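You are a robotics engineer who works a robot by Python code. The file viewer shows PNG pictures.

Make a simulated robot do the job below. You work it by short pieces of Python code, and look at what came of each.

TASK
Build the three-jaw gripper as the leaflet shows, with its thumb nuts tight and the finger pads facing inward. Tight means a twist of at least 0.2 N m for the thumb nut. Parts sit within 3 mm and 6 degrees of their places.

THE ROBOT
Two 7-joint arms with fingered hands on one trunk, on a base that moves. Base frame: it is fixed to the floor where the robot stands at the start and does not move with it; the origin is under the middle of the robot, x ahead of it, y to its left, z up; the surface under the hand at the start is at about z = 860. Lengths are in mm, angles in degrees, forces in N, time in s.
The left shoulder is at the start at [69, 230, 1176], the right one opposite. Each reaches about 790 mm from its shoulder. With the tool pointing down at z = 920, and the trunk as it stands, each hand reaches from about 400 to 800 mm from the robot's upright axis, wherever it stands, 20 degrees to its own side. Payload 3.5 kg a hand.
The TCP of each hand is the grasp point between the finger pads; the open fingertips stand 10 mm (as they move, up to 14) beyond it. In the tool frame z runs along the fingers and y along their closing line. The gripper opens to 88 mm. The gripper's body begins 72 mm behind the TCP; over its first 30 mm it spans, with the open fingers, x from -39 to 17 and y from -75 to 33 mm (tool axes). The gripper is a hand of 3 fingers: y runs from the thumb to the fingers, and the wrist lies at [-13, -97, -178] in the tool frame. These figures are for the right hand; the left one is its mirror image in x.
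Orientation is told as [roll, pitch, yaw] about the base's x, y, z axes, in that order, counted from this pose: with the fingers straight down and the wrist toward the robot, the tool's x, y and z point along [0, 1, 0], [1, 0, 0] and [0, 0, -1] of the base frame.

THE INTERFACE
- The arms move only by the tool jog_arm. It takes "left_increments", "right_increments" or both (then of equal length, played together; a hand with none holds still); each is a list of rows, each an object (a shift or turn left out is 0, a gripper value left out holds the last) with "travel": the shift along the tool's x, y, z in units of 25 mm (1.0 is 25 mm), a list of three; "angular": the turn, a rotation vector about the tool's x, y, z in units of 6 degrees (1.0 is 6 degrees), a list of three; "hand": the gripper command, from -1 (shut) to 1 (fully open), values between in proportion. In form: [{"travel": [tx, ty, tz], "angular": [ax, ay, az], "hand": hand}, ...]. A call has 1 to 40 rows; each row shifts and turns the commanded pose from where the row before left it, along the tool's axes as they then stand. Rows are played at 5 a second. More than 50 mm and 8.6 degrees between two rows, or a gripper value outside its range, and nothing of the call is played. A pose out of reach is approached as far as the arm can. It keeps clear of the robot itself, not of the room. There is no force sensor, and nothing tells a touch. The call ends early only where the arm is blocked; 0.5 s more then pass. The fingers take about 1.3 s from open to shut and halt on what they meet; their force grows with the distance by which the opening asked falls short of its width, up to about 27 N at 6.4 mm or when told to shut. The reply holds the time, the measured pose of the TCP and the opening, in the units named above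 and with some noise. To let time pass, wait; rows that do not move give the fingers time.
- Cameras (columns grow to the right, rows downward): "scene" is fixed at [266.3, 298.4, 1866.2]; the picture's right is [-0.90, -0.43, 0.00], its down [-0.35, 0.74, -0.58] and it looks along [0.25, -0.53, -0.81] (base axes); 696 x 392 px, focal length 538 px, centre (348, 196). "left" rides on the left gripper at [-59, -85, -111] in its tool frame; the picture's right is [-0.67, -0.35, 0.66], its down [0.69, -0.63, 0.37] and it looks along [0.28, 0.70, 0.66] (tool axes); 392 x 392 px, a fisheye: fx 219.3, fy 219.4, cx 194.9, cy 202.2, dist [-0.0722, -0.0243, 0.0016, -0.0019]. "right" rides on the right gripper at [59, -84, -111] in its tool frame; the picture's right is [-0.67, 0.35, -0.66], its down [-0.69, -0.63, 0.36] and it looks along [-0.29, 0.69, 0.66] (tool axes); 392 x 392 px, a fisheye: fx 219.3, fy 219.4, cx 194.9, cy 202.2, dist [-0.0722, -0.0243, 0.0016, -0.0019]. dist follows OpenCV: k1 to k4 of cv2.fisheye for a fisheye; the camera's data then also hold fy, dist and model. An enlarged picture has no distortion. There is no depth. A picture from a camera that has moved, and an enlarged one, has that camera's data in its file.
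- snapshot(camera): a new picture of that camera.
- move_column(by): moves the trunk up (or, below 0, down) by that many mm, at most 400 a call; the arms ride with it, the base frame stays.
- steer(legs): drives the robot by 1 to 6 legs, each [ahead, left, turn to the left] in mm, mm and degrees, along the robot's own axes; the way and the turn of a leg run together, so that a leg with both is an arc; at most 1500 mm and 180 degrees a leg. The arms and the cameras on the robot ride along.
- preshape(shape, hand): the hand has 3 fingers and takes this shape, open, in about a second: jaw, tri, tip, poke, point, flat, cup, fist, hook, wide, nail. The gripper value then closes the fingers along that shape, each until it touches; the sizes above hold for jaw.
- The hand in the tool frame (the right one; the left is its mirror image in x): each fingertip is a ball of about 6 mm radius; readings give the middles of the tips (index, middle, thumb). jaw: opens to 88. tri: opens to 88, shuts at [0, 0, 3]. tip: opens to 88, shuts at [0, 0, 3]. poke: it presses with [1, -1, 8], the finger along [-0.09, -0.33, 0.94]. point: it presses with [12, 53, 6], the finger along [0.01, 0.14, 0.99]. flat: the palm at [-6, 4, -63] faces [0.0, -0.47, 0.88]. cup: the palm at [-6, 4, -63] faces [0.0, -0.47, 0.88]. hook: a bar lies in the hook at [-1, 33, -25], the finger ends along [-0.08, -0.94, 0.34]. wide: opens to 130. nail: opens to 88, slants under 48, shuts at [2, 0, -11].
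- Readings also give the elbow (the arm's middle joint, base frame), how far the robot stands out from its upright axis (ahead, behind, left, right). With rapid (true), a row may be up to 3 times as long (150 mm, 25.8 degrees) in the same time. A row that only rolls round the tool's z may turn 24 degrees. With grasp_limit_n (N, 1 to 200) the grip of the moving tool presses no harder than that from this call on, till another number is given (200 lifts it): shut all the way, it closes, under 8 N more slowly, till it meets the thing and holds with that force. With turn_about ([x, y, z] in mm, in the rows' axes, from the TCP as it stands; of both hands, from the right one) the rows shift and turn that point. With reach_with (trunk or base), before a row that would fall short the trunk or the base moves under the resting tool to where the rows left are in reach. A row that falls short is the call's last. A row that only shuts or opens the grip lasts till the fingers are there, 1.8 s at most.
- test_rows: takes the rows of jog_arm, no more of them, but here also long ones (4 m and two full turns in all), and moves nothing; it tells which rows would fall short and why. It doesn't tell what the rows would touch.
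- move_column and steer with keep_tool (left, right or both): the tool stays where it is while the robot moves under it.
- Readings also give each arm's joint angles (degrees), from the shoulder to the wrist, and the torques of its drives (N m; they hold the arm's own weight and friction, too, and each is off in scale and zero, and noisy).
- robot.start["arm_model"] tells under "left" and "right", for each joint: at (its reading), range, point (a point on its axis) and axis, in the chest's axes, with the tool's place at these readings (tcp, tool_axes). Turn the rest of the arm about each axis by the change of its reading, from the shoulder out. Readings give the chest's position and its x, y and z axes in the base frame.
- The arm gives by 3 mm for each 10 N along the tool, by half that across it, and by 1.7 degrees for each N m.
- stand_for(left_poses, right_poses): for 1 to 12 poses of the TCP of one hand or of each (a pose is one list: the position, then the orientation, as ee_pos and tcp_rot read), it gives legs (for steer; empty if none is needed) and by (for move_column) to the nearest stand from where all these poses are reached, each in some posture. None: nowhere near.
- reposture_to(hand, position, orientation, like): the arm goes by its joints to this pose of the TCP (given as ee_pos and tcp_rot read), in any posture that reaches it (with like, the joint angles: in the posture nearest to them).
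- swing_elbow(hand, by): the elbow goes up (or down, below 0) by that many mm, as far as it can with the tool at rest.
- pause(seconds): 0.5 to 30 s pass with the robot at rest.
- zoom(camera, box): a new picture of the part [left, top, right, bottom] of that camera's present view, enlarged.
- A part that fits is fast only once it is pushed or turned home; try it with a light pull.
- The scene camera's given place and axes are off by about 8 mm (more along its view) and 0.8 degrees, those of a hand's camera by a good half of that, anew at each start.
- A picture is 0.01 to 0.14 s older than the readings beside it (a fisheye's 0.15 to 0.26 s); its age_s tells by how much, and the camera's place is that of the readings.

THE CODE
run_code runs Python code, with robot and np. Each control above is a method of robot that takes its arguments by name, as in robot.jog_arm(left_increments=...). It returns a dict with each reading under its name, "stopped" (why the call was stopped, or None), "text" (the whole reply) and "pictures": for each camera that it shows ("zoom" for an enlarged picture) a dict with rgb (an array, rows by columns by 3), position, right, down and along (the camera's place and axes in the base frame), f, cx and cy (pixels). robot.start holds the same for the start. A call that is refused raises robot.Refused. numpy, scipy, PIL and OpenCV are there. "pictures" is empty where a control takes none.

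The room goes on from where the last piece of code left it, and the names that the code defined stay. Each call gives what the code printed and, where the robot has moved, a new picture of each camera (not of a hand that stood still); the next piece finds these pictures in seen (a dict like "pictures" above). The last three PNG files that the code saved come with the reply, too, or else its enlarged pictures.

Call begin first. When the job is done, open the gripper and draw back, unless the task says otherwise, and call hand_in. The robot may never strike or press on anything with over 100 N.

Request:
begin()

```text
The code runs in /workdir/runs/start0.
time_s: 0.0
left_ee_pos: [404.3, -36.7, 1218.9]
left_tcp_rot: [0.1, 0.2, 0.0]
left_finger_gap: 87.6
left_shape: jaw
left_fingertips: [[-4.8, 48.7, 2.2], [8.3, 50.0, 2.8], [-0.3, -50.0, 1.4]]
left_joint angles: [141.8, 42.9, -83.2, 103.0, 131.9, -103.9, 123.1]
left_joint torques: [10.39, 5.07, 3.58, -3.93, -0.28, -0.13, 0.1]
left_elbow: [275.2, 260.8, 1394.9]
right_ee_pos: [345.9, -442.3, 1223.7]
right_tcp_rot: [0.2, 0.0, -0.1]
right_finger_gap: 87.5
right_shape: jaw
right_fingertips: [[4.7, 49.2, 2.1], [-8.4, 49.3, 3.1], [0.7, -49.8, 1.5]]
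right_joint angles: [-18.5, 96.9, 73.4, 108.5, 141.3, -119.9, 63.6]
right_joint torques: [1.84, 9.91, 4.38, -1.46, -0.11, 0.0, 0.12]
right_elbow: [52.3, -534.9, 1209.0]
trunk travel left (down, up): [-225.0, 230.0]
robot x, y, heading: [-3.4, -0.9, -0.0]
stands out: [468.0, 230.0, 314.0, 603.0]
chest position: [13.8, -1.5, 1149.8]
chest axes: [[0.9899, 0.0002, -0.1418], [0.0, 1.0, 0.0017], [0.1418, -0.0017, 0.9899]]
at 0 s; pictures: scene, right, left
```

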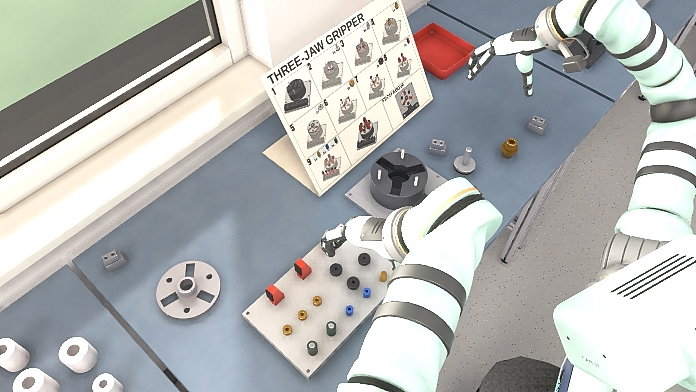

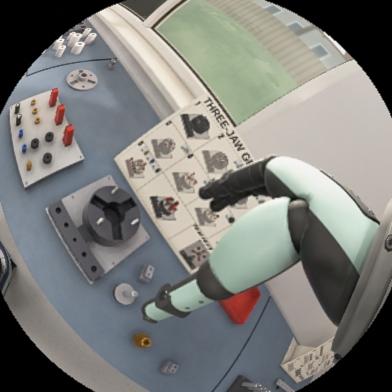

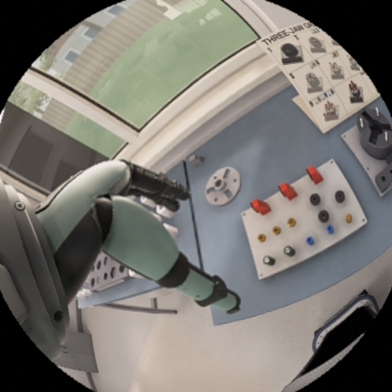

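```python
import numpy as np, cv2
from PIL import Image
print(robot.start.keys())
print(robot.start['arm_model'])
r=robot.zoom(camera='scene', box=[255,0,445,200])
print(r.keys(), r['pictures'].keys(), r['pictures']['zoom']['rgb'].shape)
print({k:v for k,v in r['pictures']['zoom'].items() if k!='rgb'})
print({k:v for k,v in robot.start['pictures']['left'].items() if k!='rgb'})
```

```text
dict_keys(['stopped', 'text', 'time_s', 'left_ee_pos', 'left_tcp_rot', 'left_finger_gap', 'left_shape', 'left_fingertips', 'left_joint angles', 'left_joint torques', 'left_elbow', 'right_ee_pos', 'right_tcp_rot', 'right_finger_gap', 'right_shape', 'right_fingertips', 'right_joint angles', 'right_joint torques', 'right_elbow', 'trunk travel left (down, up)', 'robot x, y, heading', 'stands out', 'chest position', 'chest axes', 'pictures', 'arm_model'])
{'left': {'at': [141.77, 42.9, -83.2, 103.0, 131.87, -103.88, 123.14], 'range': [[-66.0, 170.0], [-23.0, 147.0], [-147.0, 147.0], [2.0, 144.0], [-164.0, 164.0], [-164.0, 164.0], [-172.0, 172.0]], 'point': [[37.5, 175.0, 0.6], [49.8, 231.9, 34.5], [100.0, 250.6, 107.3], [222.2, 265.9, 280.8], [242.9, 174.1, 299.4], [251.3, -19.8, 289.0], [290.4, -19.9, 250.2]], 'axis': [[0.0004, -0.9558, -0.2939], [-0.7868, -0.1817, 0.5898], [-0.5559, -0.2065, -0.8052], [0.8131, 0.0665, -0.5784], [-0.0434, 0.9976, 0.0536], [-0.866, 0.4725, -0.1637], [-0.7098, 0.0017, 0.7044]], 'slides': [False, False, False, False, False, False, False], 'tcp': [372.7, -32.9, 126.9], 'tool_axes': [[-0.0005, 1.0, -0.0029], [0.9897, 0.0009, 0.143], [0.143, -0.0028, -0.9897]]}, 'right': {'at': [-18.47, 96.93, 73.44, 108.51, 141.3, -119.94, 63.64], 'range': [[-66.0, 170.0], [-23.0, 147.0], [-147.0, 147.0], [2.0, 144.0], [-164.0, 164.0], [-164.0, 164.0], [-172.0, 172.0]], 'point':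 [[37.4, -171.1, 1.2], [31.1, -238.1, 2.3], [26.0, -327.6, 14.1], [30.3, -534.0, 65.4], [84.9, -525.1, 143.8], [193.0, -450.1, 286.9], [232.0, -450.1, 248.2]], 'axis': [[-0.0008, -0.9548, 0.2971], [-0.9491, 0.0943, 0.3005], [-0.0569, -0.9898, 0.1309], [-0.8214, 0.121, 0.5573], [0.5562, 0.386, 0.7359], [0.9016, -0.3838, 0.1996], [0.7099, -0.0017, -0.7043]], 'slides': [False, False, False, False, False, False, False], 'tcp': [314.3, -437.8, 124.7], 'tool_axes': [[-0.0001, 1.0, -0.0025], [0.9897, 0.0005, 0.1431], [0.1431, -0.0025, -0.9897]]}}
dict_keys(['stopped', 'text', '1.96 times; it has an f, cx and cy of its own', 'pictures']) dict_keys(['zoom']) (392, 696, 3)
{'position': array([ 266.3,  298.4, 1866.2]), 'right': array([-0.9041, -0.4272,  0.    ]), 'down': array([-0.3475,  0.7354, -0.5818]), 'along': array([ 0.2486, -0.526 , -0.8133]), 'f': 1055.5, 'cx': 344.1, 'cy': 384.2, 'age_s': 0.096}
{'position': array([ 319.6,  -98.2, 1328.7]), 'right': array([-0.3489, -0.67  , -0.6554]), 'down': array([-0.631 ,  0.6849, -0.3643]), 'along': array([ 0.6929,  0.2865, -0.6617]), 'f': 219.3, 'cx': 194.9, 'cy': 202.2, 'fy': 219.4, 'dist': array([-0.0722, -0.0243,  0.0016, -0.0019]), 'model': 'fisheye', 'age_s': 0.234}
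at 0 s; pictures: 002_zoom.png
```

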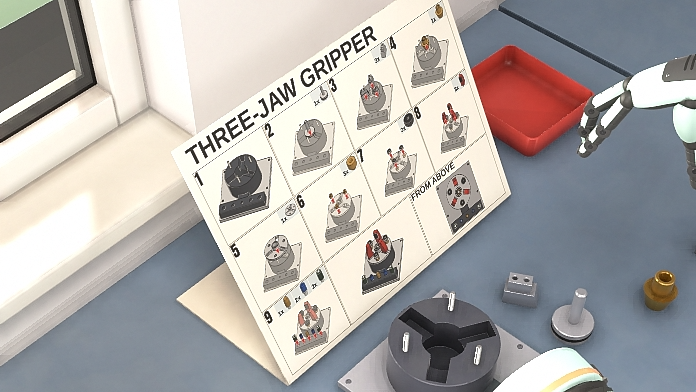

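```python
def zm(cam, box, name=None):
    r=robot.zoom(camera=cam, box=box)
    p=r['pictures']['zoom']
    if name: Image.fromarray(p['rgb']).save(name)
    return p
a=zm('scene',[260,60,372,123],'a.png')
b=zm('scene',[320,10,432,73],'b.png')
c=zm('scene',[280,95,392,158],'c.png')
```

```text
at 0 s; pictures: a.png, b.png, c.png
```

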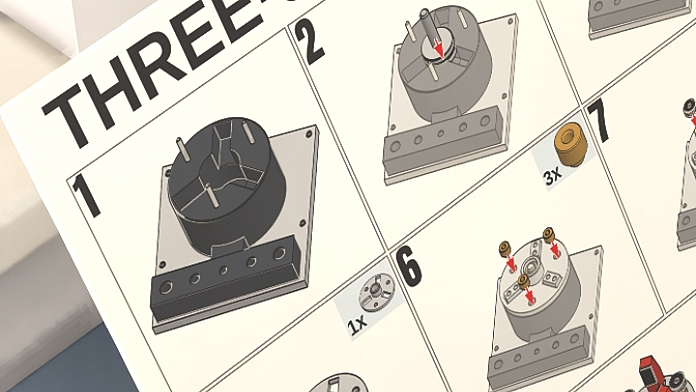

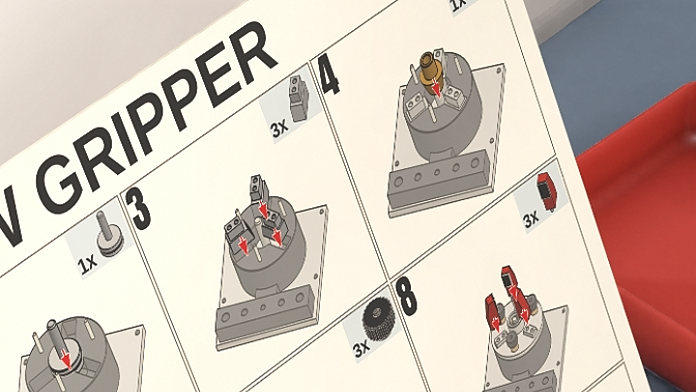

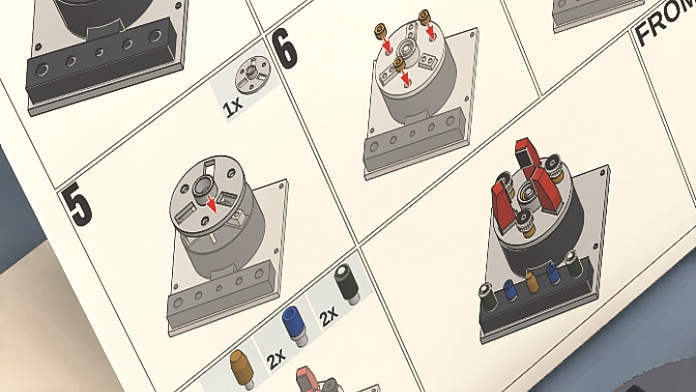

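```python
a=zm('scene',[295,135,407,198],'a.png')
b=zm('scene',[335,45,447,108],'b.png')
c=zm('scene',[335,80,447,143],'c.png')
```

```text
at 0 s; pictures: a.png, b.png, c.png
```

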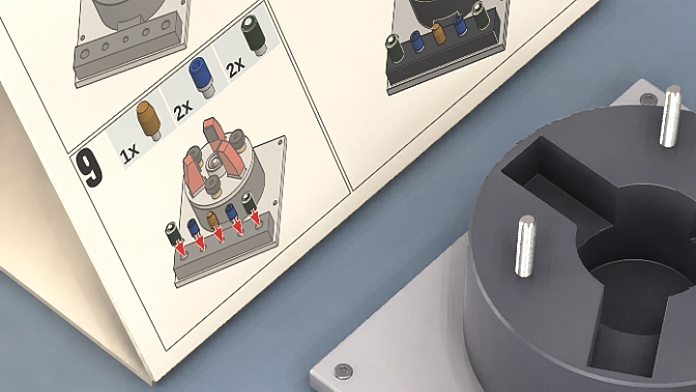

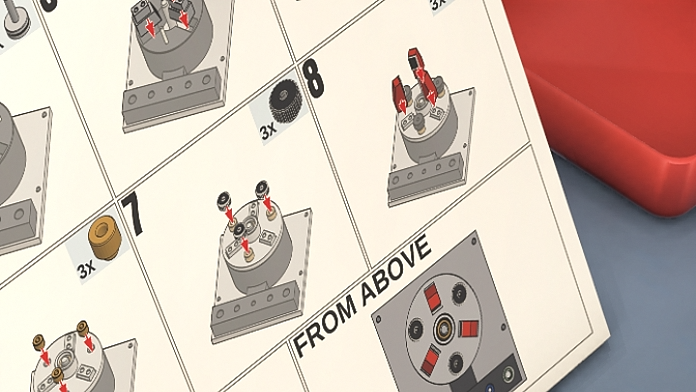

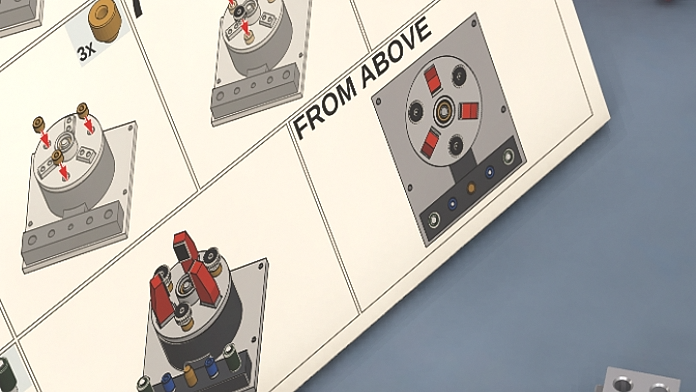

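```python
a=zm('scene',[340,140,452,213],'a.png')
b=zm('scene',[425,105,555,178],'b.png')
c=zm('scene',[235,240,405,385],'c.png')
```

```text
at 0 s; pictures: a.png, b.png, c.png
```

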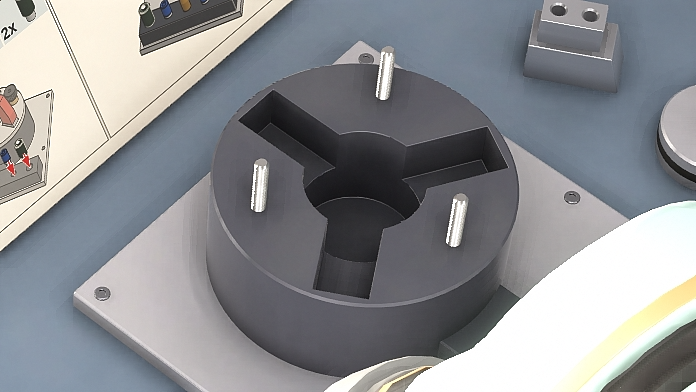

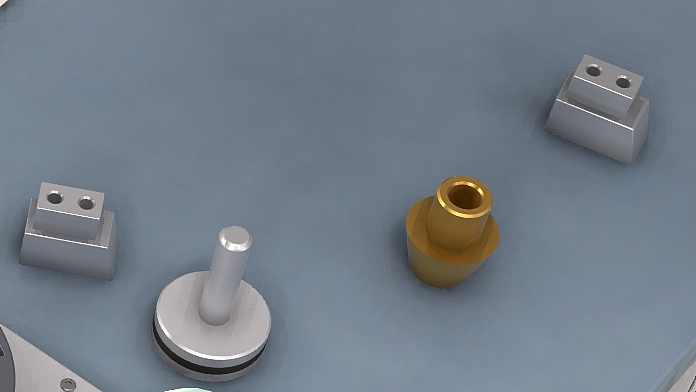

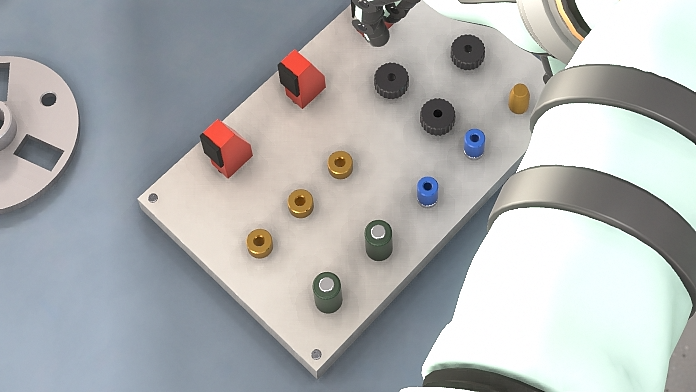

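```python
import time
from scipy.spatial.transform import Rotation as Rot
R0=np.array([[0,1,0],[1,0,0],[0,0,-1.]]).T
def rpy2R(rpy): return Rot.from_euler('xyz',rpy,degrees=True).as_matrix()@R0
def R2rpy(R): return Rot.from_matrix(R@R0.T).as_euler('xyz',degrees=True)
def ray(p,u,v):
    if p.get('model')=='fisheye':
        x=(u-p['cx'])/p['f']; y=(v-p['cy'])/p['fy']
        td=np.hypot(x,y); k=p['dist']; t=td
        for i in range(20):
            f=t*(1+k[0]*t**2+k[1]*t**4+k[2]*t**6+k[3]*t**8)-td
            df=1+3*k[0]*t**2+5*k[1]*t**4+7*k[2]*t**6+9*k[3]*t**8
            t-=f/df
        d=np.array([x/max(td,1e-9)*np.sin(t),y/max(td,1e-9)*np.sin(t),np.cos(t)])
    else:
        d=np.array([(u-p['cx'])/p['f'],(v-p['cy'])/p['f'],1.])
    M=np.array([p['right'],p['down'],p['along']]).T
    d=M@d
    return np.array(p['position']),d/np.linalg.norm(d)
def onz(p,u,v,z):
    o,d=ray(p,u,v); return o+d*(z-o[2])/d[2]
def proj(p,X):
    X=np.atleast_2d(np.array(X,float))
    M=np.array([p['right'],p['down'],p['along']])
    c=(X-p['position'])@M.T
    if p.get('model')=='fisheye':
        r=np.hypot(c[:,0],c[:,1]); t=np.arctan2(r,c[:,2]); k=p['dist']
        td=t*(1+k[0]*t**2+k[1]*t**4+k[2]*t**6+k[3]*t**8)
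        return np.c_[p['cx']+p['f']*td*c[:,0]/np.maximum(r,1e-9),p['cy']+p['fy']*td*c[:,1]/np.maximum(r,1e-9)]
    return np.c_[p['cx']+p['f']*c[:,0]/c[:,2],p['cy']+p['f']*c[:,1]/c[:,2]]
def tri(obs):
    A=np.zeros((3,3));b=np.zeros(3)
    for p,u,v in obs:
        o,d=ray(p,u,v);P=np.eye(3)-np.outer(d,d);A+=P;b+=P@o
    X=np.linalg.solve(A,b)
    res=[np.linalg.norm(np.cross(X-ray(p,u,v)[0],ray(p,u,v)[1])) for p,u,v in obs]
    return X,np.round(res,2)
np.set_printoptions(precision=2,suppress=True,linewidth=160)
S=robot.start['pictures']['scene']
for n,(u,v,z) in dict(housing=(398,171,915),piston=(464,164,870),cone=(509,146,880),sl1=(438,146,880),sl2=(537,124,880),sl3=(113,260,880),cover=(188,290,865),trayA=(243,314,875),trayB=(308,377,875),red1=(274,294,900),nut=(364,259,890),leafA=(320,197,860),leafB=(434,100,860),leafback=(263,152,860),leaftop=(259,76,1050),edge1=(520,215,860),edge2=(610,110,860)).items():
    print(n,onz(S,u,v,z))
L=robot.start['pictures']['left'];Rr=robot.start['pictures']['right']
print(tri([(S,188,286),(L,223,184),(Rr,82,77)]))
print(tri([(S,509,142),(Rr,146,340)]))
```

```text
housing [ 485.   -427.21  915.  ]
piston [ 361.6  -548.12  870.  ]
cone [ 280.01 -639.39  880.  ]
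sl1 [ 434.84 -566.23  880.  ]
sl2 [ 236.46 -739.76  880.  ]
sl3 [938.91  16.58 880.  ]
cover [765.96   2.15 865.  ]
trayA [633.73   1.76 875.  ]
trayB [461.77  55.64 875.  ]
red1 [591.74 -52.12 900.  ]
nut [ 466.87 -202.96  890.  ]
leafA [ 630.74 -322.36  860.  ]
leafB [ 501.92 -730.13  860.  ]
leafback [ 817.78 -383.11  860.  ]
leaftop [ 833.95 -440.94 1050.  ]
edge1 [ 203.02 -469.68  860.  ]
edge2 [  76.65 -890.65  860.  ]
(array([756.3 ,  -1.6 , 889.13]), array([4.54, 9.62, 6.05]))
(array([ 289.77, -614.07,  921.89]), array([7.25, 7.25]))
at 0 s; pictures: none, as the robot has not moved
```

```python
def ortho(p,z,xr,yr,s=1.0,grid=100,name=None):
    # up = +x, left = +y
    xs=np.arange(xr[1],xr[0],-1/s); ys=np.arange(yr[1],yr[0],-1/s)
    X,Y=np.meshgrid(xs,ys,indexing='ij')
    uv=proj(p,np.c_[X.ravel(),Y.ravel(),np.full(X.size,z)]).astype(np.float32)
    im=cv2.remap(np.ascontiguousarray(p['rgb']),uv[:,0].reshape(X.shape),uv[:,1].reshape(X.shape),cv2.INTER_CUBIC)
    if grid:
        for x in np.arange(np.ceil(xr[0]/grid)*grid,xr[1],grid):
            r=int(round((xr[1]-x)*s)); cv2.line(im,(0,r),(12,r),(255,255,0),1); cv2.putText(im,'%d'%x,(14,r+4),0,0.4,(255,255,0),1)
            for y in np.arange(np.ceil(yr[0]/grid)*grid,yr[1],grid):
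                c=int(round((yr[1]-y)*s)); cv2.drawMarker(im,(c,r),(255,255,0),cv2.MARKER_CROSS,5,1)
        for y in np.arange(np.ceil(yr[0]/grid)*grid,yr[1],grid):
            c=int(round((yr[1]-y)*s)); cv2.line(im,(c,0),(c,10),(255,255,0),1); cv2.putText(im,'%d'%y,(c-14,22),0,0.4,(255,255,0),1)
    if name: Image.fromarray(im).save(name)
    return im
ortho(S,860,(-100,1100),(-1100,400),0.7,100,'a.png')
z1=zm('right',[20,160,190,330],'b.png')
z2=zm('left',[190,140,380,300],'c.png')
```

```text
at 0 s; pictures: a.png, b.png, c.png
```

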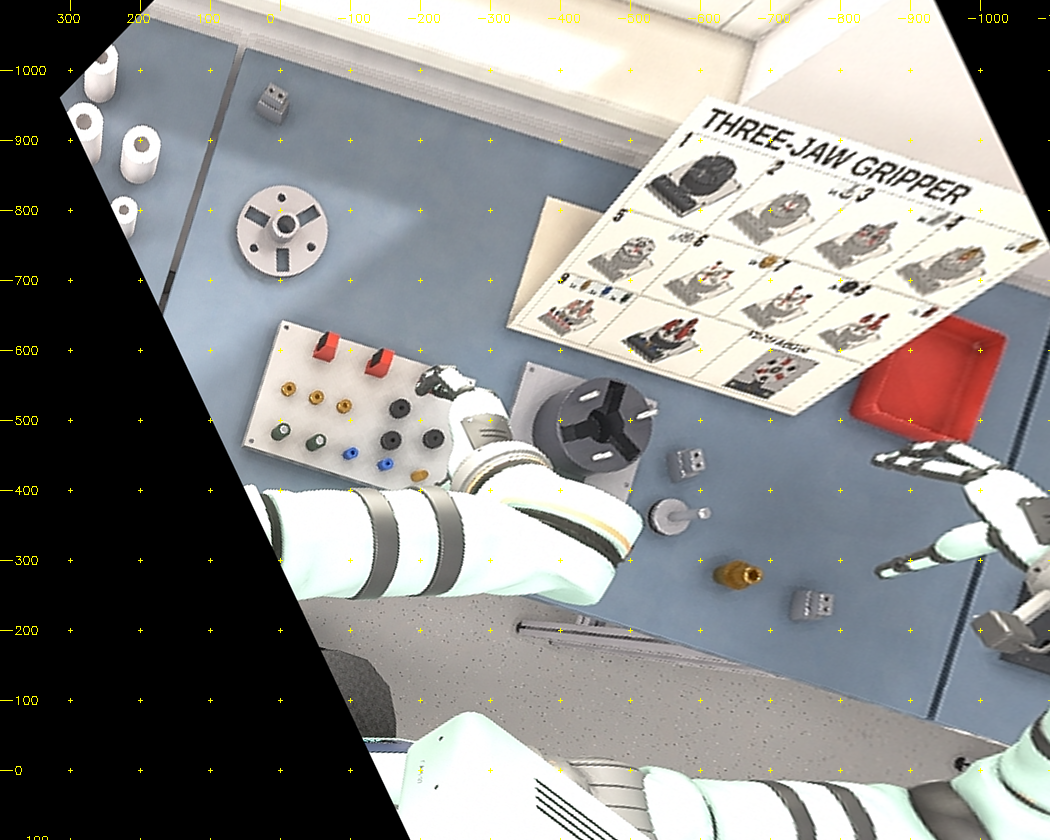

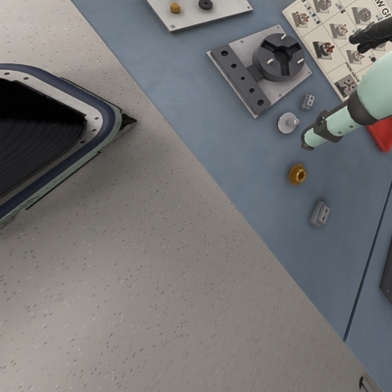

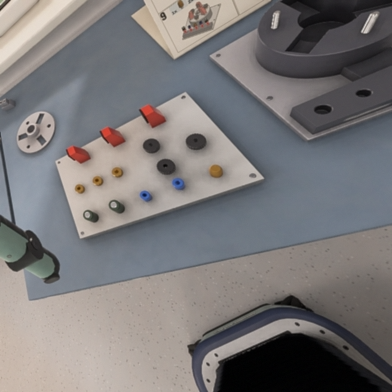

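```python
rs=[robot.pause(seconds=0.5) for i in range(8)]
for k in ['left_ee_pos','left_tcp_rot','right_ee_pos','right_tcp_rot','right_finger_gap','right_joint angles','right_joint torques','robot x, y, heading','chest position']:
    a=np.array([r[k] for r in rs]); print(k,a.mean(0),a.std(0))
print(rs[-1]['text'])
r=robot.stand_for(left_poses=[[490,-420,960,0,0,-40],[550,-50,900,0,0,-17],[766,2,900,0,0,-17]],right_poses=[[490,-420,930,0,0,-17],[236,-740,890,0,0,-17],[362,-548,900,0,0,-17]])
print(r['text'])
```

```text
left_ee_pos [ 403.8  -36.6 1218.5] [0. 0. 0.]
left_tcp_rot [0.2 0.2 0. ] [0. 0. 0.]
right_ee_pos [ 345.5 -442.2 1223.9] [0. 0. 0.]
right_tcp_rot [ 0.2  0.1 -0.1] [0. 0. 0.]
right_finger_gap 87.5 0.0
right_joint angles [ -18.5   96.9   73.5  108.5  141.5 -120.1   63.7] [0. 0. 0. 0. 0. 0. 0.]
right_joint torques [ 1.96  9.91  4.28 -1.43 -0.1  -0.    0.12] [0.15 0.19 0.12 0.12 0.03 0.02 0.02]
robot x, y, heading [-3.4 -0.9  0. ] [0. 0. 0.]
chest position [  13.8   -1.5 1149.8] [0. 0. 0.]
time_s: 4.1
left_ee_pos: [403.8, -36.6, 1218.5]
left_tcp_rot: [0.2, 0.2, 0.0]
left_finger_gap: 87.6
left_shape: jaw
left_fingertips: [[-4.8, 48.7, 2.2], [8.3, 50.0, 2.8], [-0.3, -50.0, 1.4]]
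left_joint angles: [141.8, 42.9, -83.2, 103.1, 131.9, -103.9, 123.2]
left_joint torques: [10.37, 5.15, 3.59, -3.78, -0.31, -0.14, 0.08]
left_elbow: [275.2, 260.8, 1394.9]
right_ee_pos: [345.5, -442.2, 1223.9]
right_tcp_rot: [0.2, 0.1, -0.1]
right_finger_gap: 87.5
right_shape: jaw
right_fingertips: [[4.7, 49.2, 2.1], [-8.4, 49.3, 3.1], [0.7, -49.8, 1.5]]
right_joint angles: [-18.5, 96.9, 73.5, 108.5, 141.5, -120.1, 63.7]
right_joint torques: [1.76, 10.04, 4.52, -1.47, -0.09, 0.02, 0.14]
right_elbow: [52.3, -534.9, 1209.0]
trunk travel left (down, up): [-225.0, 230.0]
robot x, y, heading: [-3.4, -0.9, -0.0]
stands out: [468.0, 230.0, 314.0, 603.0]
chest position: [13.8, -1.5, 1149.8]
chest axes: [[0.9899, 0.0002, -0.1418], [0.0, 1.0, 0.0017], [0.1418, -0.0017, 0.9899]]
legs: [[75.0, -75.0, 0.0], [0.0, 0.0, -30.0]]
by: 0.0
at 4 s; pictures: scene
```

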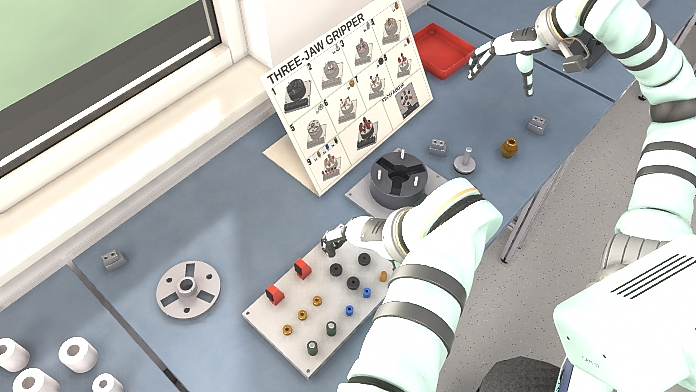

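```python
r=robot.steer(legs=[[-15,-170,0],[0,0,-17.5]])
print(r['text'])
```

```text
time_s: 6.7
left_ee_pos: [359.9, -328.8, 1219.0]
left_tcp_rot: [0.1, 0.1, -16.9]
left_finger_gap: 87.6
left_shape: jaw
left_fingertips: [[-4.8, 48.7, 2.2], [8.3, 50.0, 2.8], [-0.3, -50.0, 1.4]]
left_joint angles: [141.8, 42.9, -83.2, 103.0, 132.0, -103.9, 123.1]
left_joint torques: [10.82, 5.0, 3.77, -3.57, -0.24, -0.15, 0.13]
left_elbow: [324.7, -4.5, 1395.8]
right_ee_pos: [186.6, -698.6, 1223.3]
right_tcp_rot: [0.1, 0.1, -16.9]
right_finger_gap: 87.6
right_shape: jaw
right_fingertips: [[4.7, 49.2, 2.1], [-8.4, 49.3, 3.1], [0.7, -49.8, 1.5]]
right_joint angles: [-18.5, 96.9, 73.5, 108.5, 141.4, -120.0, 63.7]
right_joint torques: [1.47, 9.51, 4.68, -1.06, 0.03, -0.04, 0.12]
right_elbow: [-120.3, -701.6, 1206.3]
trunk travel left (down, up): [-225.0, 230.0]
robot x, y, heading: [-18.0, -172.1, -16.7]
stands out: [468.0, 260.0, 314.0, 603.0]
chest position: [-1.1, -181.2, 1148.3]
chest axes: [[0.947, -0.2881, -0.1423], [0.2913, 0.9566, 0.0018], [0.1356, -0.0432, 0.9898]]
at 7 s; pictures: scene, right, left
```

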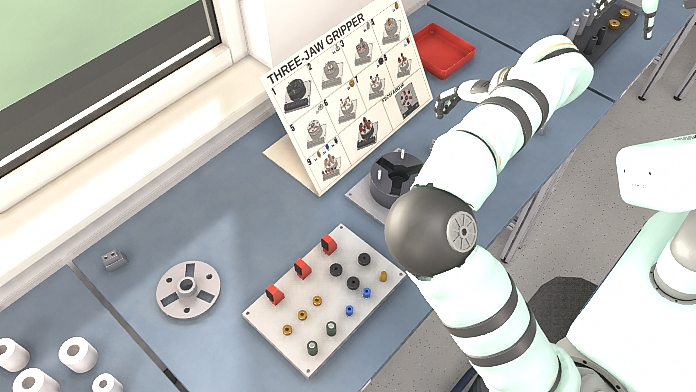

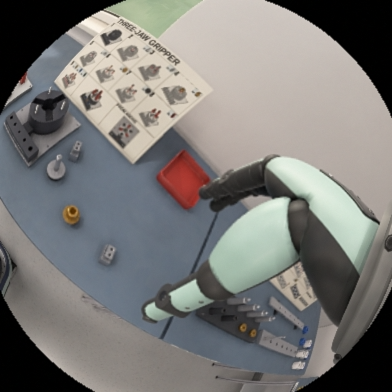

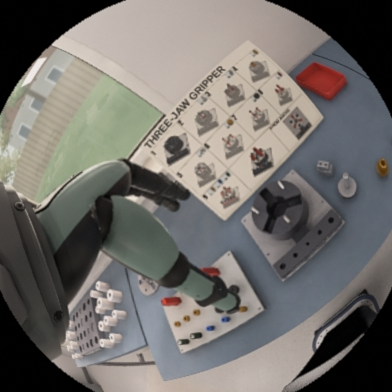

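```python
L=seen['left']
print({k:v for k,v in L.items() if k!='rgb'})
for box,n in [([185,85,251,151],'a.png'),([225,50,291,116],'b.png'),([245,100,311,166],'c.png')]:
    p=zm('left',box,n); print({k:v for k,v in p.items() if k!='rgb'})
```

```text
{'position': array([ 264. , -361.9, 1328.3]), 'right': array([-0.53, -0.54, -0.66]), 'down': array([-0.4 ,  0.84, -0.36]), 'along': array([ 0.75,  0.07, -0.66]), 'f': 219.3, 'cx': 194.9, 'cy': 202.2, 'fy': 219.4, 'dist': array([-0.07, -0.02,  0.  , -0.  ]), 'model': 'fisheye', 'age_s': 0.239}
{'position': array([ 264. , -361.9, 1328.3]), 'right': array([-0.53, -0.54, -0.66]), 'down': array([-0.4 ,  0.84, -0.36]), 'along': array([ 0.75,  0.07, -0.66]), 'f': 999.2, 'cx': 70.7, 'cy': 630.3, 'age_s': 0.239}
{'position': array([ 264. , -361.9, 1328.3]), 'right': array([-0.53, -0.54, -0.66]), 'down': array([-0.4 ,  0.84, -0.36]), 'along': array([ 0.75,  0.07, -0.66]), 'f': 647.5, 'cx': -62.4, 'cy': 666.1, 'age_s': 0.239}
{'position': array([ 264. , -361.9, 1328.3]), 'right': array([-0.53, -0.54, -0.66]), 'down': array([-0.4 ,  0.84, -0.36]), 'along': array([ 0.75,  0.07, -0.66]), 'f': 872.7, 'cx': -206.2, 'cy': 533.3, 'age_s': 0.239}
at 7 s; pictures: a.png, b.png, c.png
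```

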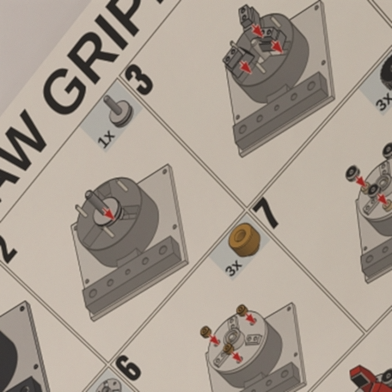

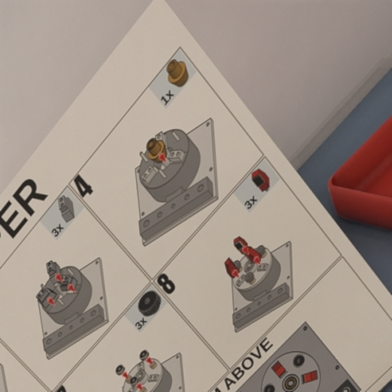

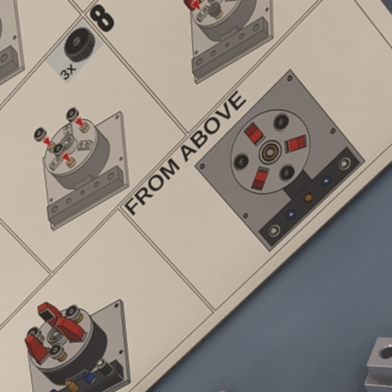

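```python
cur=r
def upd(r):
    global cur
    if 'left_ee_pos' in r: cur=r
    if r.get('stopped'): print('STOPPED:',r['stopped'])
    return r
def pose(h,r=None):
    r=r or cur
    return np.array(r[h+'_ee_pos'],float), rpy2R(r[h+'_tcp_rot'])
def mkrows(p0,Ra,p1,Rb,v=25,w=6,n=None,grip=None):
    rv=Rot.from_matrix(Ra.T@Rb).as_rotvec(); ang=np.degrees(np.linalg.norm(rv)); d=np.linalg.norm(p1-p0)
    if n is None: n=int(max(1,np.ceil(d/v-1e-6),np.ceil(ang/w-1e-6)))
    rows=[];Rc=Ra.copy(); dR=Rot.from_rotvec(rv/n).as_matrix()
    for i in range(n):
        row={'travel':[float(x) for x in Rc.T@(p1-p0)/n/25],'angular':[float(x) for x in np.degrees(rv)/n/6]}
        if grip is not None: row['hand']=float(grip)
        rows.append(row); Rc=Rc@dR
    return rows
def asR(R):
    R=np.array(R,float)
    if R.ndim==0: return rpy2R([0,0,float(R)])
    return rpy2R(R) if R.ndim==1 else R
def jog(h,rows,**kw):
    for i in range(0,len(rows),40):
        r=upd(robot.jog_arm(**{h+'_increments':rows[i:i+40]},**kw))
        if r.get('stopped'): break
    return r
def test(h,wps,v=30,w=7):
    p0,Ra=pose(h); rows=[]
    for p,R in wps:
        p=np.array(p,float);R=asR(R); rows+=mkrows(p0,Ra,p,R,v,w); p0,Ra=p,R
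    if len(rows)>40:
        p0,Ra=pose(h); rows=[]
        for p,R in wps:
            p=np.array(p,float);R=asR(R); rows+=mkrows(p0,Ra,p,R,n=max(1,40//len(wps))); p0,Ra=p,R
    return robot.test_rows(**{h+'_increments':rows})['text']
def st(h=None):
    for k in ([h] if h else ['left','right']):
        print(k,cur[k+'_ee_pos'],cur[k+'_tcp_rot'],'gap',cur[k+'_finger_gap'],'q',cur[k+'_joint angles'],'elb',cur[k+'_elbow'],'chest',cur['chest position'])
print(test('left',[([480,50,1100],-17)]))
print(test('right',[([330,-560,1080],-17)]))
print(test('right',[([330,-560,1080],-17),([490,-420,1050],-17),([490,-420,930],-17)]))
```

```text
every row is in reach
left fingertips at the last pose, as now bent (base frame): [[525.0, 34.0, 1099.0], [530.0, 47.0, 1098.0], [432.0, 67.0, 1100.0]]
every row is in reach
right fingertips at the last pose, as now bent (base frame): [[378.0, -568.0, 1081.0], [375.0, -581.0, 1080.0], [282.0, -543.0, 1081.0]]
every row is in reach
right fingertips at the last pose, as now bent (base frame): [[538.0, -428.0, 930.0], [535.0, -441.0, 929.0], [442.0, -403.0, 931.0]]
at 7 s; pictures: scene
```

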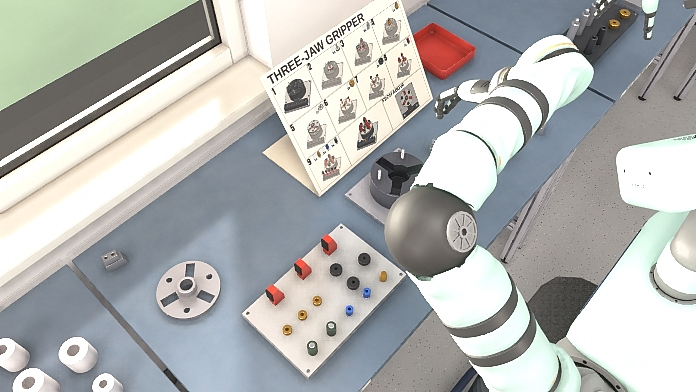

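```python
def move(h,p=None,R=None,v=25,w=6,grip=None,n=None,**kw):
    p0,Ra=pose(h)
    p1=p0 if p is None else np.array(p,float); Rb=Ra if R is None else asR(R)
    r=jog(h,mkrows(p0,Ra,p1,Rb,v,w,n,grip),**kw)
    return r
r=move('left',[560,50,1100],-17); st('left')
r=move('right',[380,-580,1080],-17); st('right')
print(r['text'])
```

```text
left [561.8, 53.4, 1100.0] [0.1, 0.0, -16.8] gap 87.6 q [100.9, 104.9, -81.2, 113.1, 109.7, -72.0, 54.8] elb [255.8, 281.3, 1253.8] chest [-1.1, -179.5, 1148.7]
right [378.6, -578.4, 1082.4] [0.0, 0.1, -16.9] gap 87.7 q [-35.5, 133.4, 51.1, 112.6, 106.3, -59.2, 72.5] elb [14.5, -658.5, 1319.0] chest [-1.6, -179.9, 1149.3]
time_s: 14.8
left_ee_pos: [560.8, 52.6, 1100.7]
left_tcp_rot: [0.0, 0.0, -16.8]
left_finger_gap: 87.6
left_shape: jaw
left_fingertips: [[-4.8, 48.7, 2.2], [8.3, 50.0, 2.8], [-0.3, -50.0, 1.4]]
left_joint angles: [100.8, 105.1, -81.2, 113.3, 109.6, -71.8, 54.8]
left_joint torques: [7.65, 2.63, 5.09, -1.93, -0.1, 0.2, 0.1]
left_elbow: [253.8, 282.7, 1256.5]
right_ee_pos: [378.6, -578.4, 1082.4]
right_tcp_rot: [0.0, 0.1, -16.9]
right_finger_gap: 87.7
right_shape: jaw
right_fingertips: [[4.7, 49.2, 2.1], [-8.4, 49.3, 3.1], [0.7, -49.8, 1.5]]
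right_joint angles: [-35.5, 133.4, 51.1, 112.6, 106.3, -59.2, 72.5]
right_joint torques: [6.92, 2.81, 4.94, -2.88, -0.11, -0.04, 0.11]
right_elbow: [14.5, -658.5, 1319.0]
right joints allow a turn about the tool's z of: [50.0, -70.0]
trunk travel left (down, up): [-225.0, 230.0]
robot x, y, heading: [-18.0, -172.2, -16.7]
stands out: [558.0, 259.0, 590.0, 532.0]
chest position: [-1.6, -179.9, 1149.3]
chest axes: [[0.9472, -0.2876, -0.1415], [0.2905, 0.9569, -0.0003], [0.1355, -0.0409, 0.9899]]
at 15 s; pictures: scene, right, left
```

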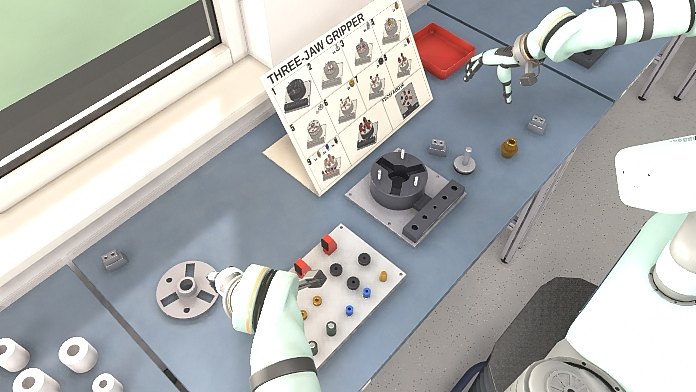

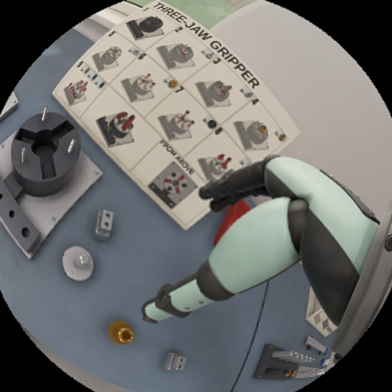

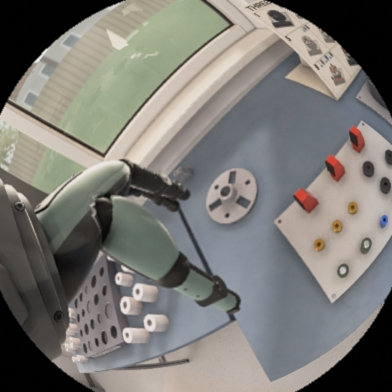

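```python
def up(im,s=2): return cv2.resize(np.ascontiguousarray(im),None,fx=s,fy=s,interpolation=cv2.INTER_CUBIC)
def save(im,name): Image.fromarray(np.ascontiguousarray(im)).save(name)
def zc(cam,u,v,hw):
    if cam=='scene': box=[u-hw*696/392,v-hw,u+hw*696/392,v+hw]; W=696
    else: box=[u-hw,v-hw,u+hw,v+hw]; W=392
    box=[float(max(0,box[0])),float(max(0,box[1])),float(min(W,box[2])),float(min(392,box[3]))]
    p=robot.zoom(camera=cam,box=box)['pictures']['zoom']
    p['cam']=cam
    if cam!='scene': p['tcp']=pose(cam)
    return p
ps=[zc('right',214,92,22),zc('right',254,130,22),zc('right',105,224,22),zc('right',175,362,16)]
for p in ps: print(p['f'],p['cx'],p['cy'],p['rgb'].shape)
save(np.hstack([up(ps[0]['rgb']),up(ps[1]['rgb'])]),'a.png')
save(np.hstack([up(ps[2]['rgb']),up(ps[3]['rgb'])]),'b.png')
```

```text
1303.4 57.8 953.4 (392, 392, 3)
1462.4 -246.4 733.6 (392, 392, 3)
1462.4 860.3 29.0 (392, 392, 3)
1051.9 334.7 -853.6 (392, 392, 3)
at 15 s; pictures: a.png, b.png
```

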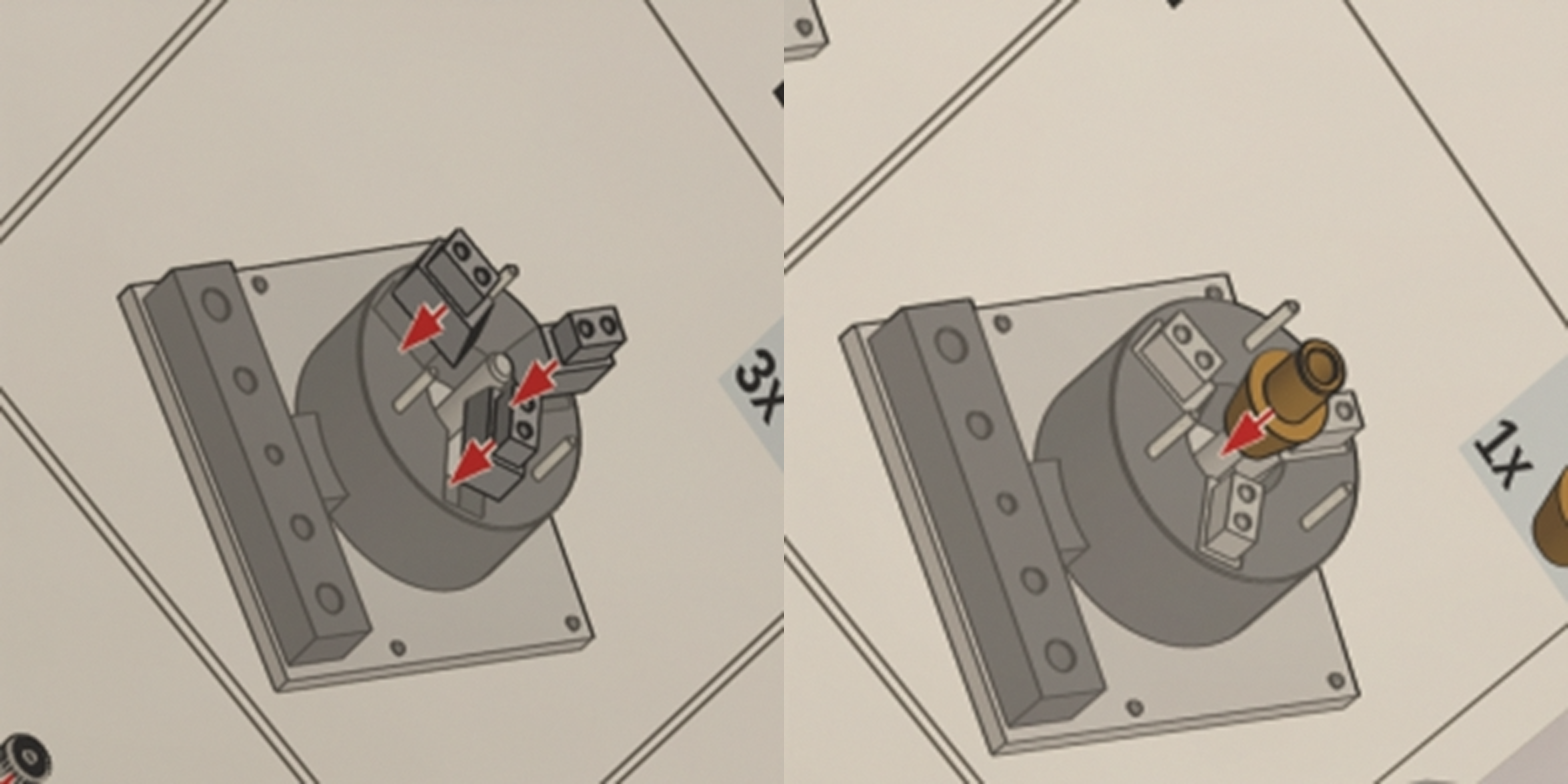

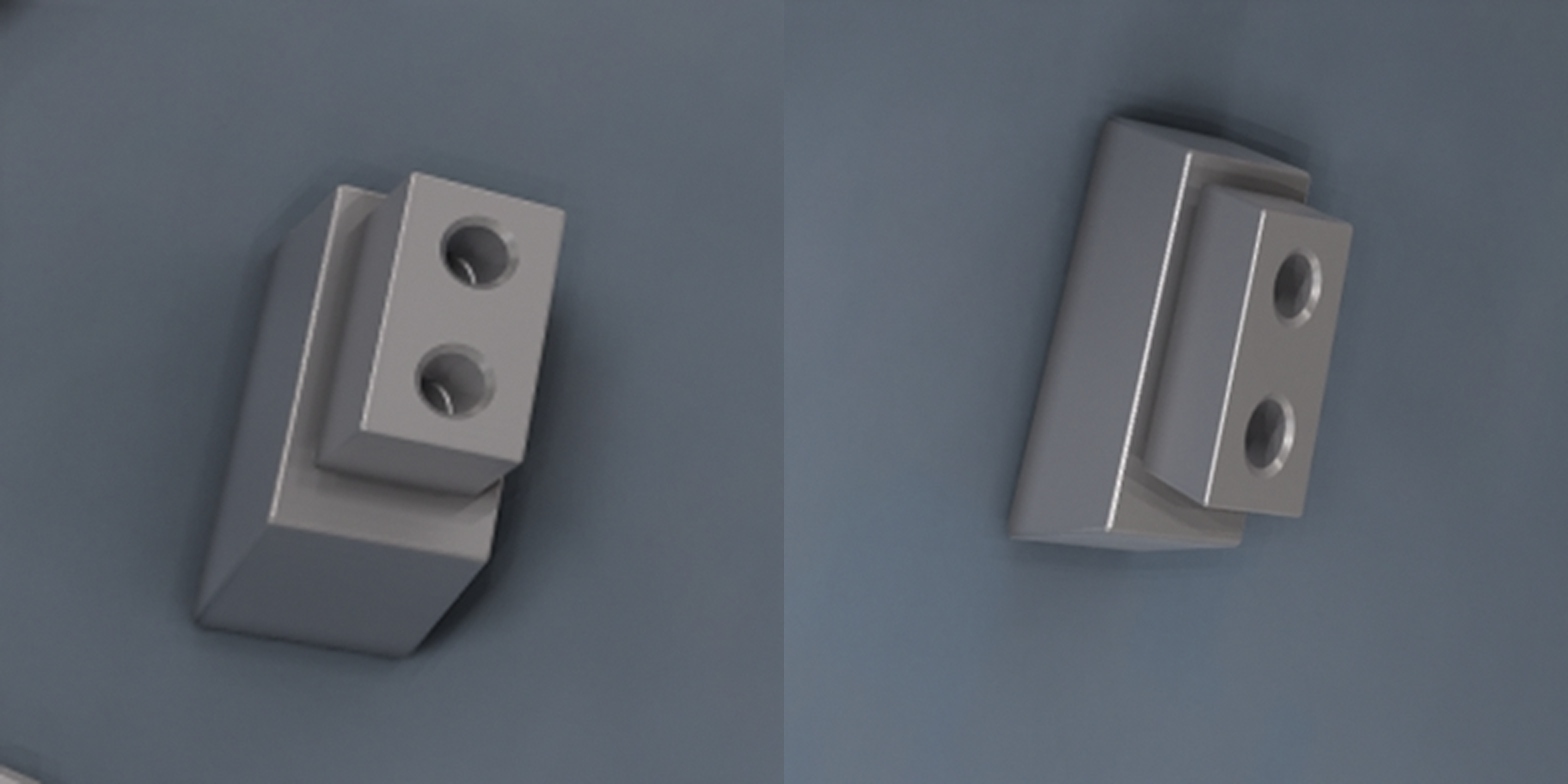

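```python
def snap(cam):
    p=robot.snapshot(camera=cam)['pictures'][cam]; p['cam']=cam
    if cam!='scene': p['tcp']=pose(cam)
    return p
_camcache={}
def camnow(cam):
    key=(cam,cur['time_s'] if cam!='scene' else 0)
    if key not in _camcache: _camcache[key]=snap(cam)
    return _camcache[key]
CAL={}  # cam -> (rotvec in camera axes [rad], shift in camera axes [mm])
def corr(p,cal=None):
    cal=CAL.get(p['cam']) if cal is None else cal
    if cal is None: return p
    q=dict(p); M=np.array([p['right'],p['down'],p['along']],float).T
    u,s_,vt=np.linalg.svd(M); M=u@vt
    M2=M@Rot.from_rotvec(cal[:3]).as_matrix()
    q['position']=np.array(p['position'])+M@cal[3:6]; q['right'],q['down'],q['along']=M2.T
    q['raw']=p
    return q
def look(cam,X,rad):
    c=corr(camnow(cam)); X=np.array(X,float)
    uv=proj(c,X)[0]; d=np.linalg.norm(X-c['position'])
    hw=max(3,c['f']*rad/d)
    if cam=='scene': hw=max(3,c['f']*rad/((X-c['position'])@c['along']))
    return corr(zc(cam,uv[0],uv[1],hw))
a=look('scene',[460,-415,890],110)
b=look('right',[460,-415,890],90)
c=look('scene',[510,-110,880],150)
save(up(a['rgb']),'a.png');save(up(b['rgb'],2.5),'b.png');save(up(c['rgb']),'c.png')
print(a['f'],b['f'],c['f'])
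```

```text
2169.5 288.9 1408.0
at 15 s; pictures: a.png, b.png, c.png
```

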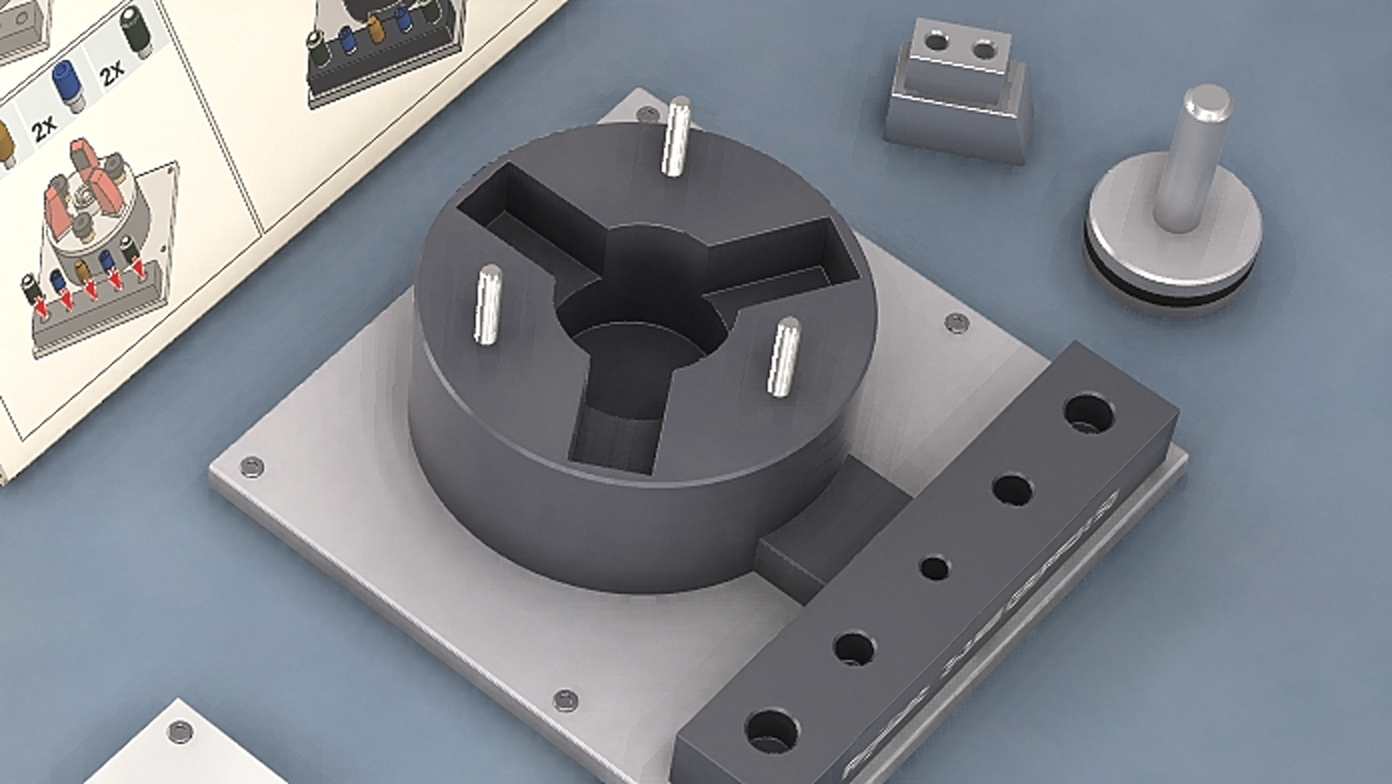

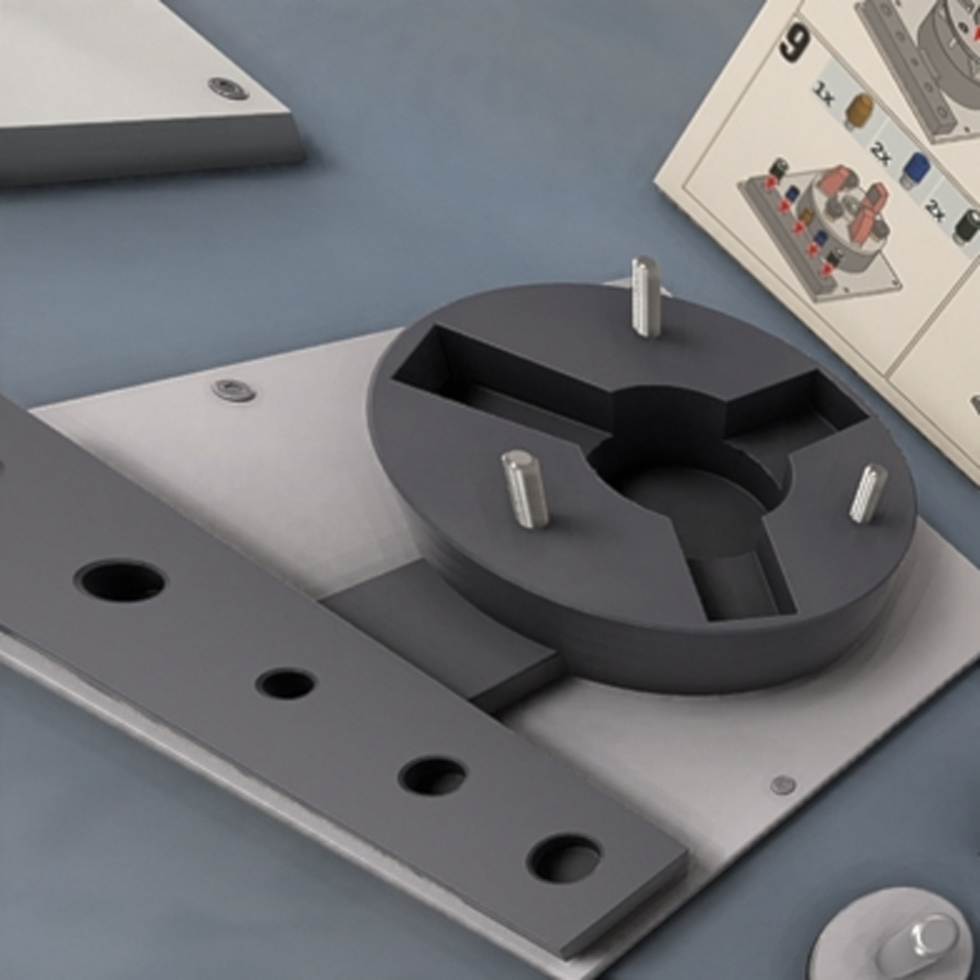

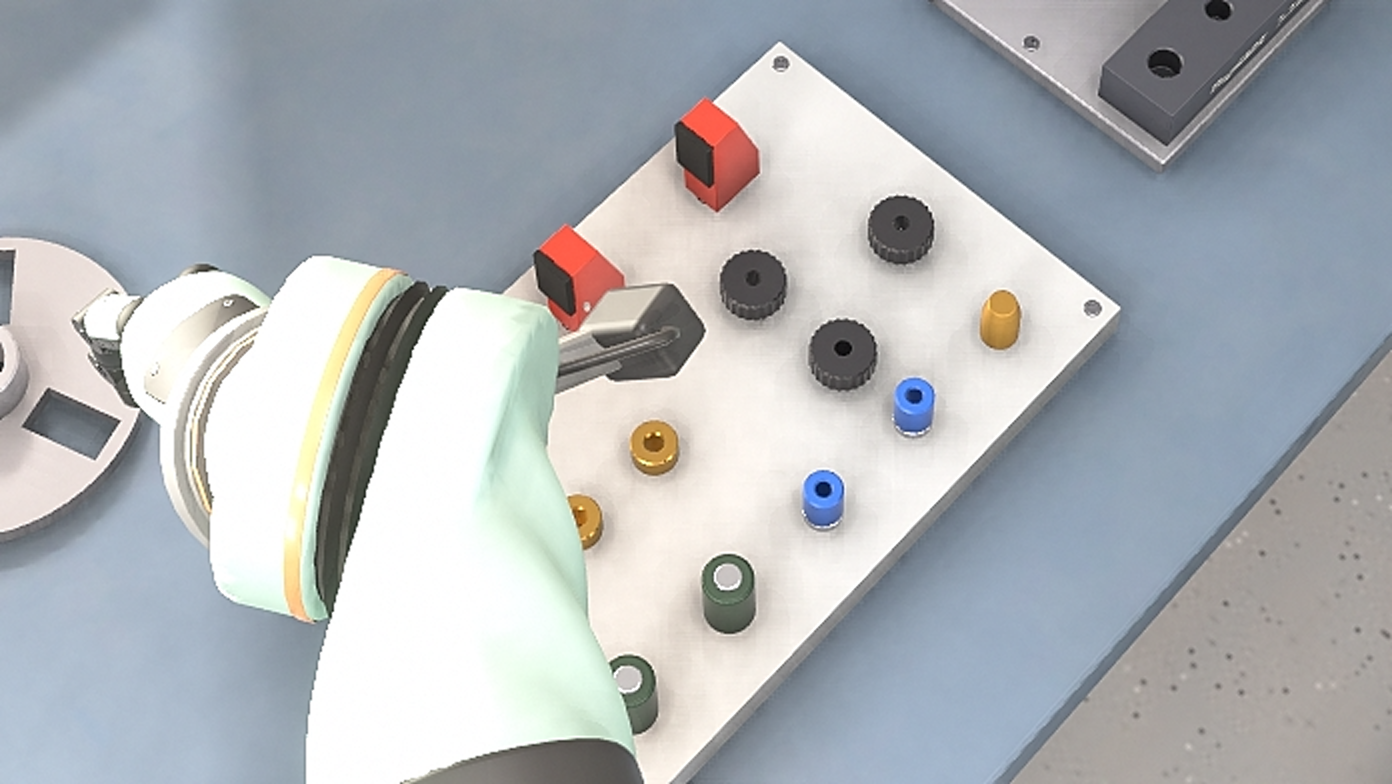

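```python
def px(U,V,s): return ((U+0.5)/s-0.5,(V+0.5)/s-0.5)
fa=dict(FL=(252,466),FR=(648,114),NR=(957,323),NL=(566,700),m1=(772,731),m2=(853,649),m3=(934,567),m4=(1013,489),m5=(1088,412),sA=(490,270),sB=(680,102),sC=(790,323),TFR=(180,732),rod=(1208,99))
fb=dict(NL=(234,391),NR=(783,785),m2=(121,580),m3=(285,684),m4=(432,776),m5=(564,858),sA=(646,260),sB=(875,468),sC=(519,458),TFR=(228,88),rod=(936,934))
F={}
for k in fb:
    X,res=tri([(a,*px(*fa[k],2)),(b,*px(*fb[k],2.5))]); F[k]=X; print(k,X,res)
```

```text
NL [ 459.96 -312.92  880.26] [4.59 4.59]
NR [ 409.41 -478.68  881.84] [6.07 6.07]
m2 [ 393.66 -346.73  901.5 ] [5.08 5.08]
m3 [ 383.31 -380.59  901.87] [5.2 5.2]
m4 [ 373.05 -414.16  901.86] [5.59 5.59]
m5 [ 363.16 -447.68  901.9 ] [5.74 5.74]
sA [ 513.54 -378.64  963.48] [3.9 3.9]
sB [ 489.5  -453.64  964.97] [4.11 4.11]
sC [ 436.64 -397.33  961.34] [4.7 4.7]
TFR [ 546.11 -254.04  889.94] [3.86 3.86]
rod [ 364.86 -537.18  940.36] [6.28 6.28]
at 15 s; pictures: none, as the robot has not moved
```

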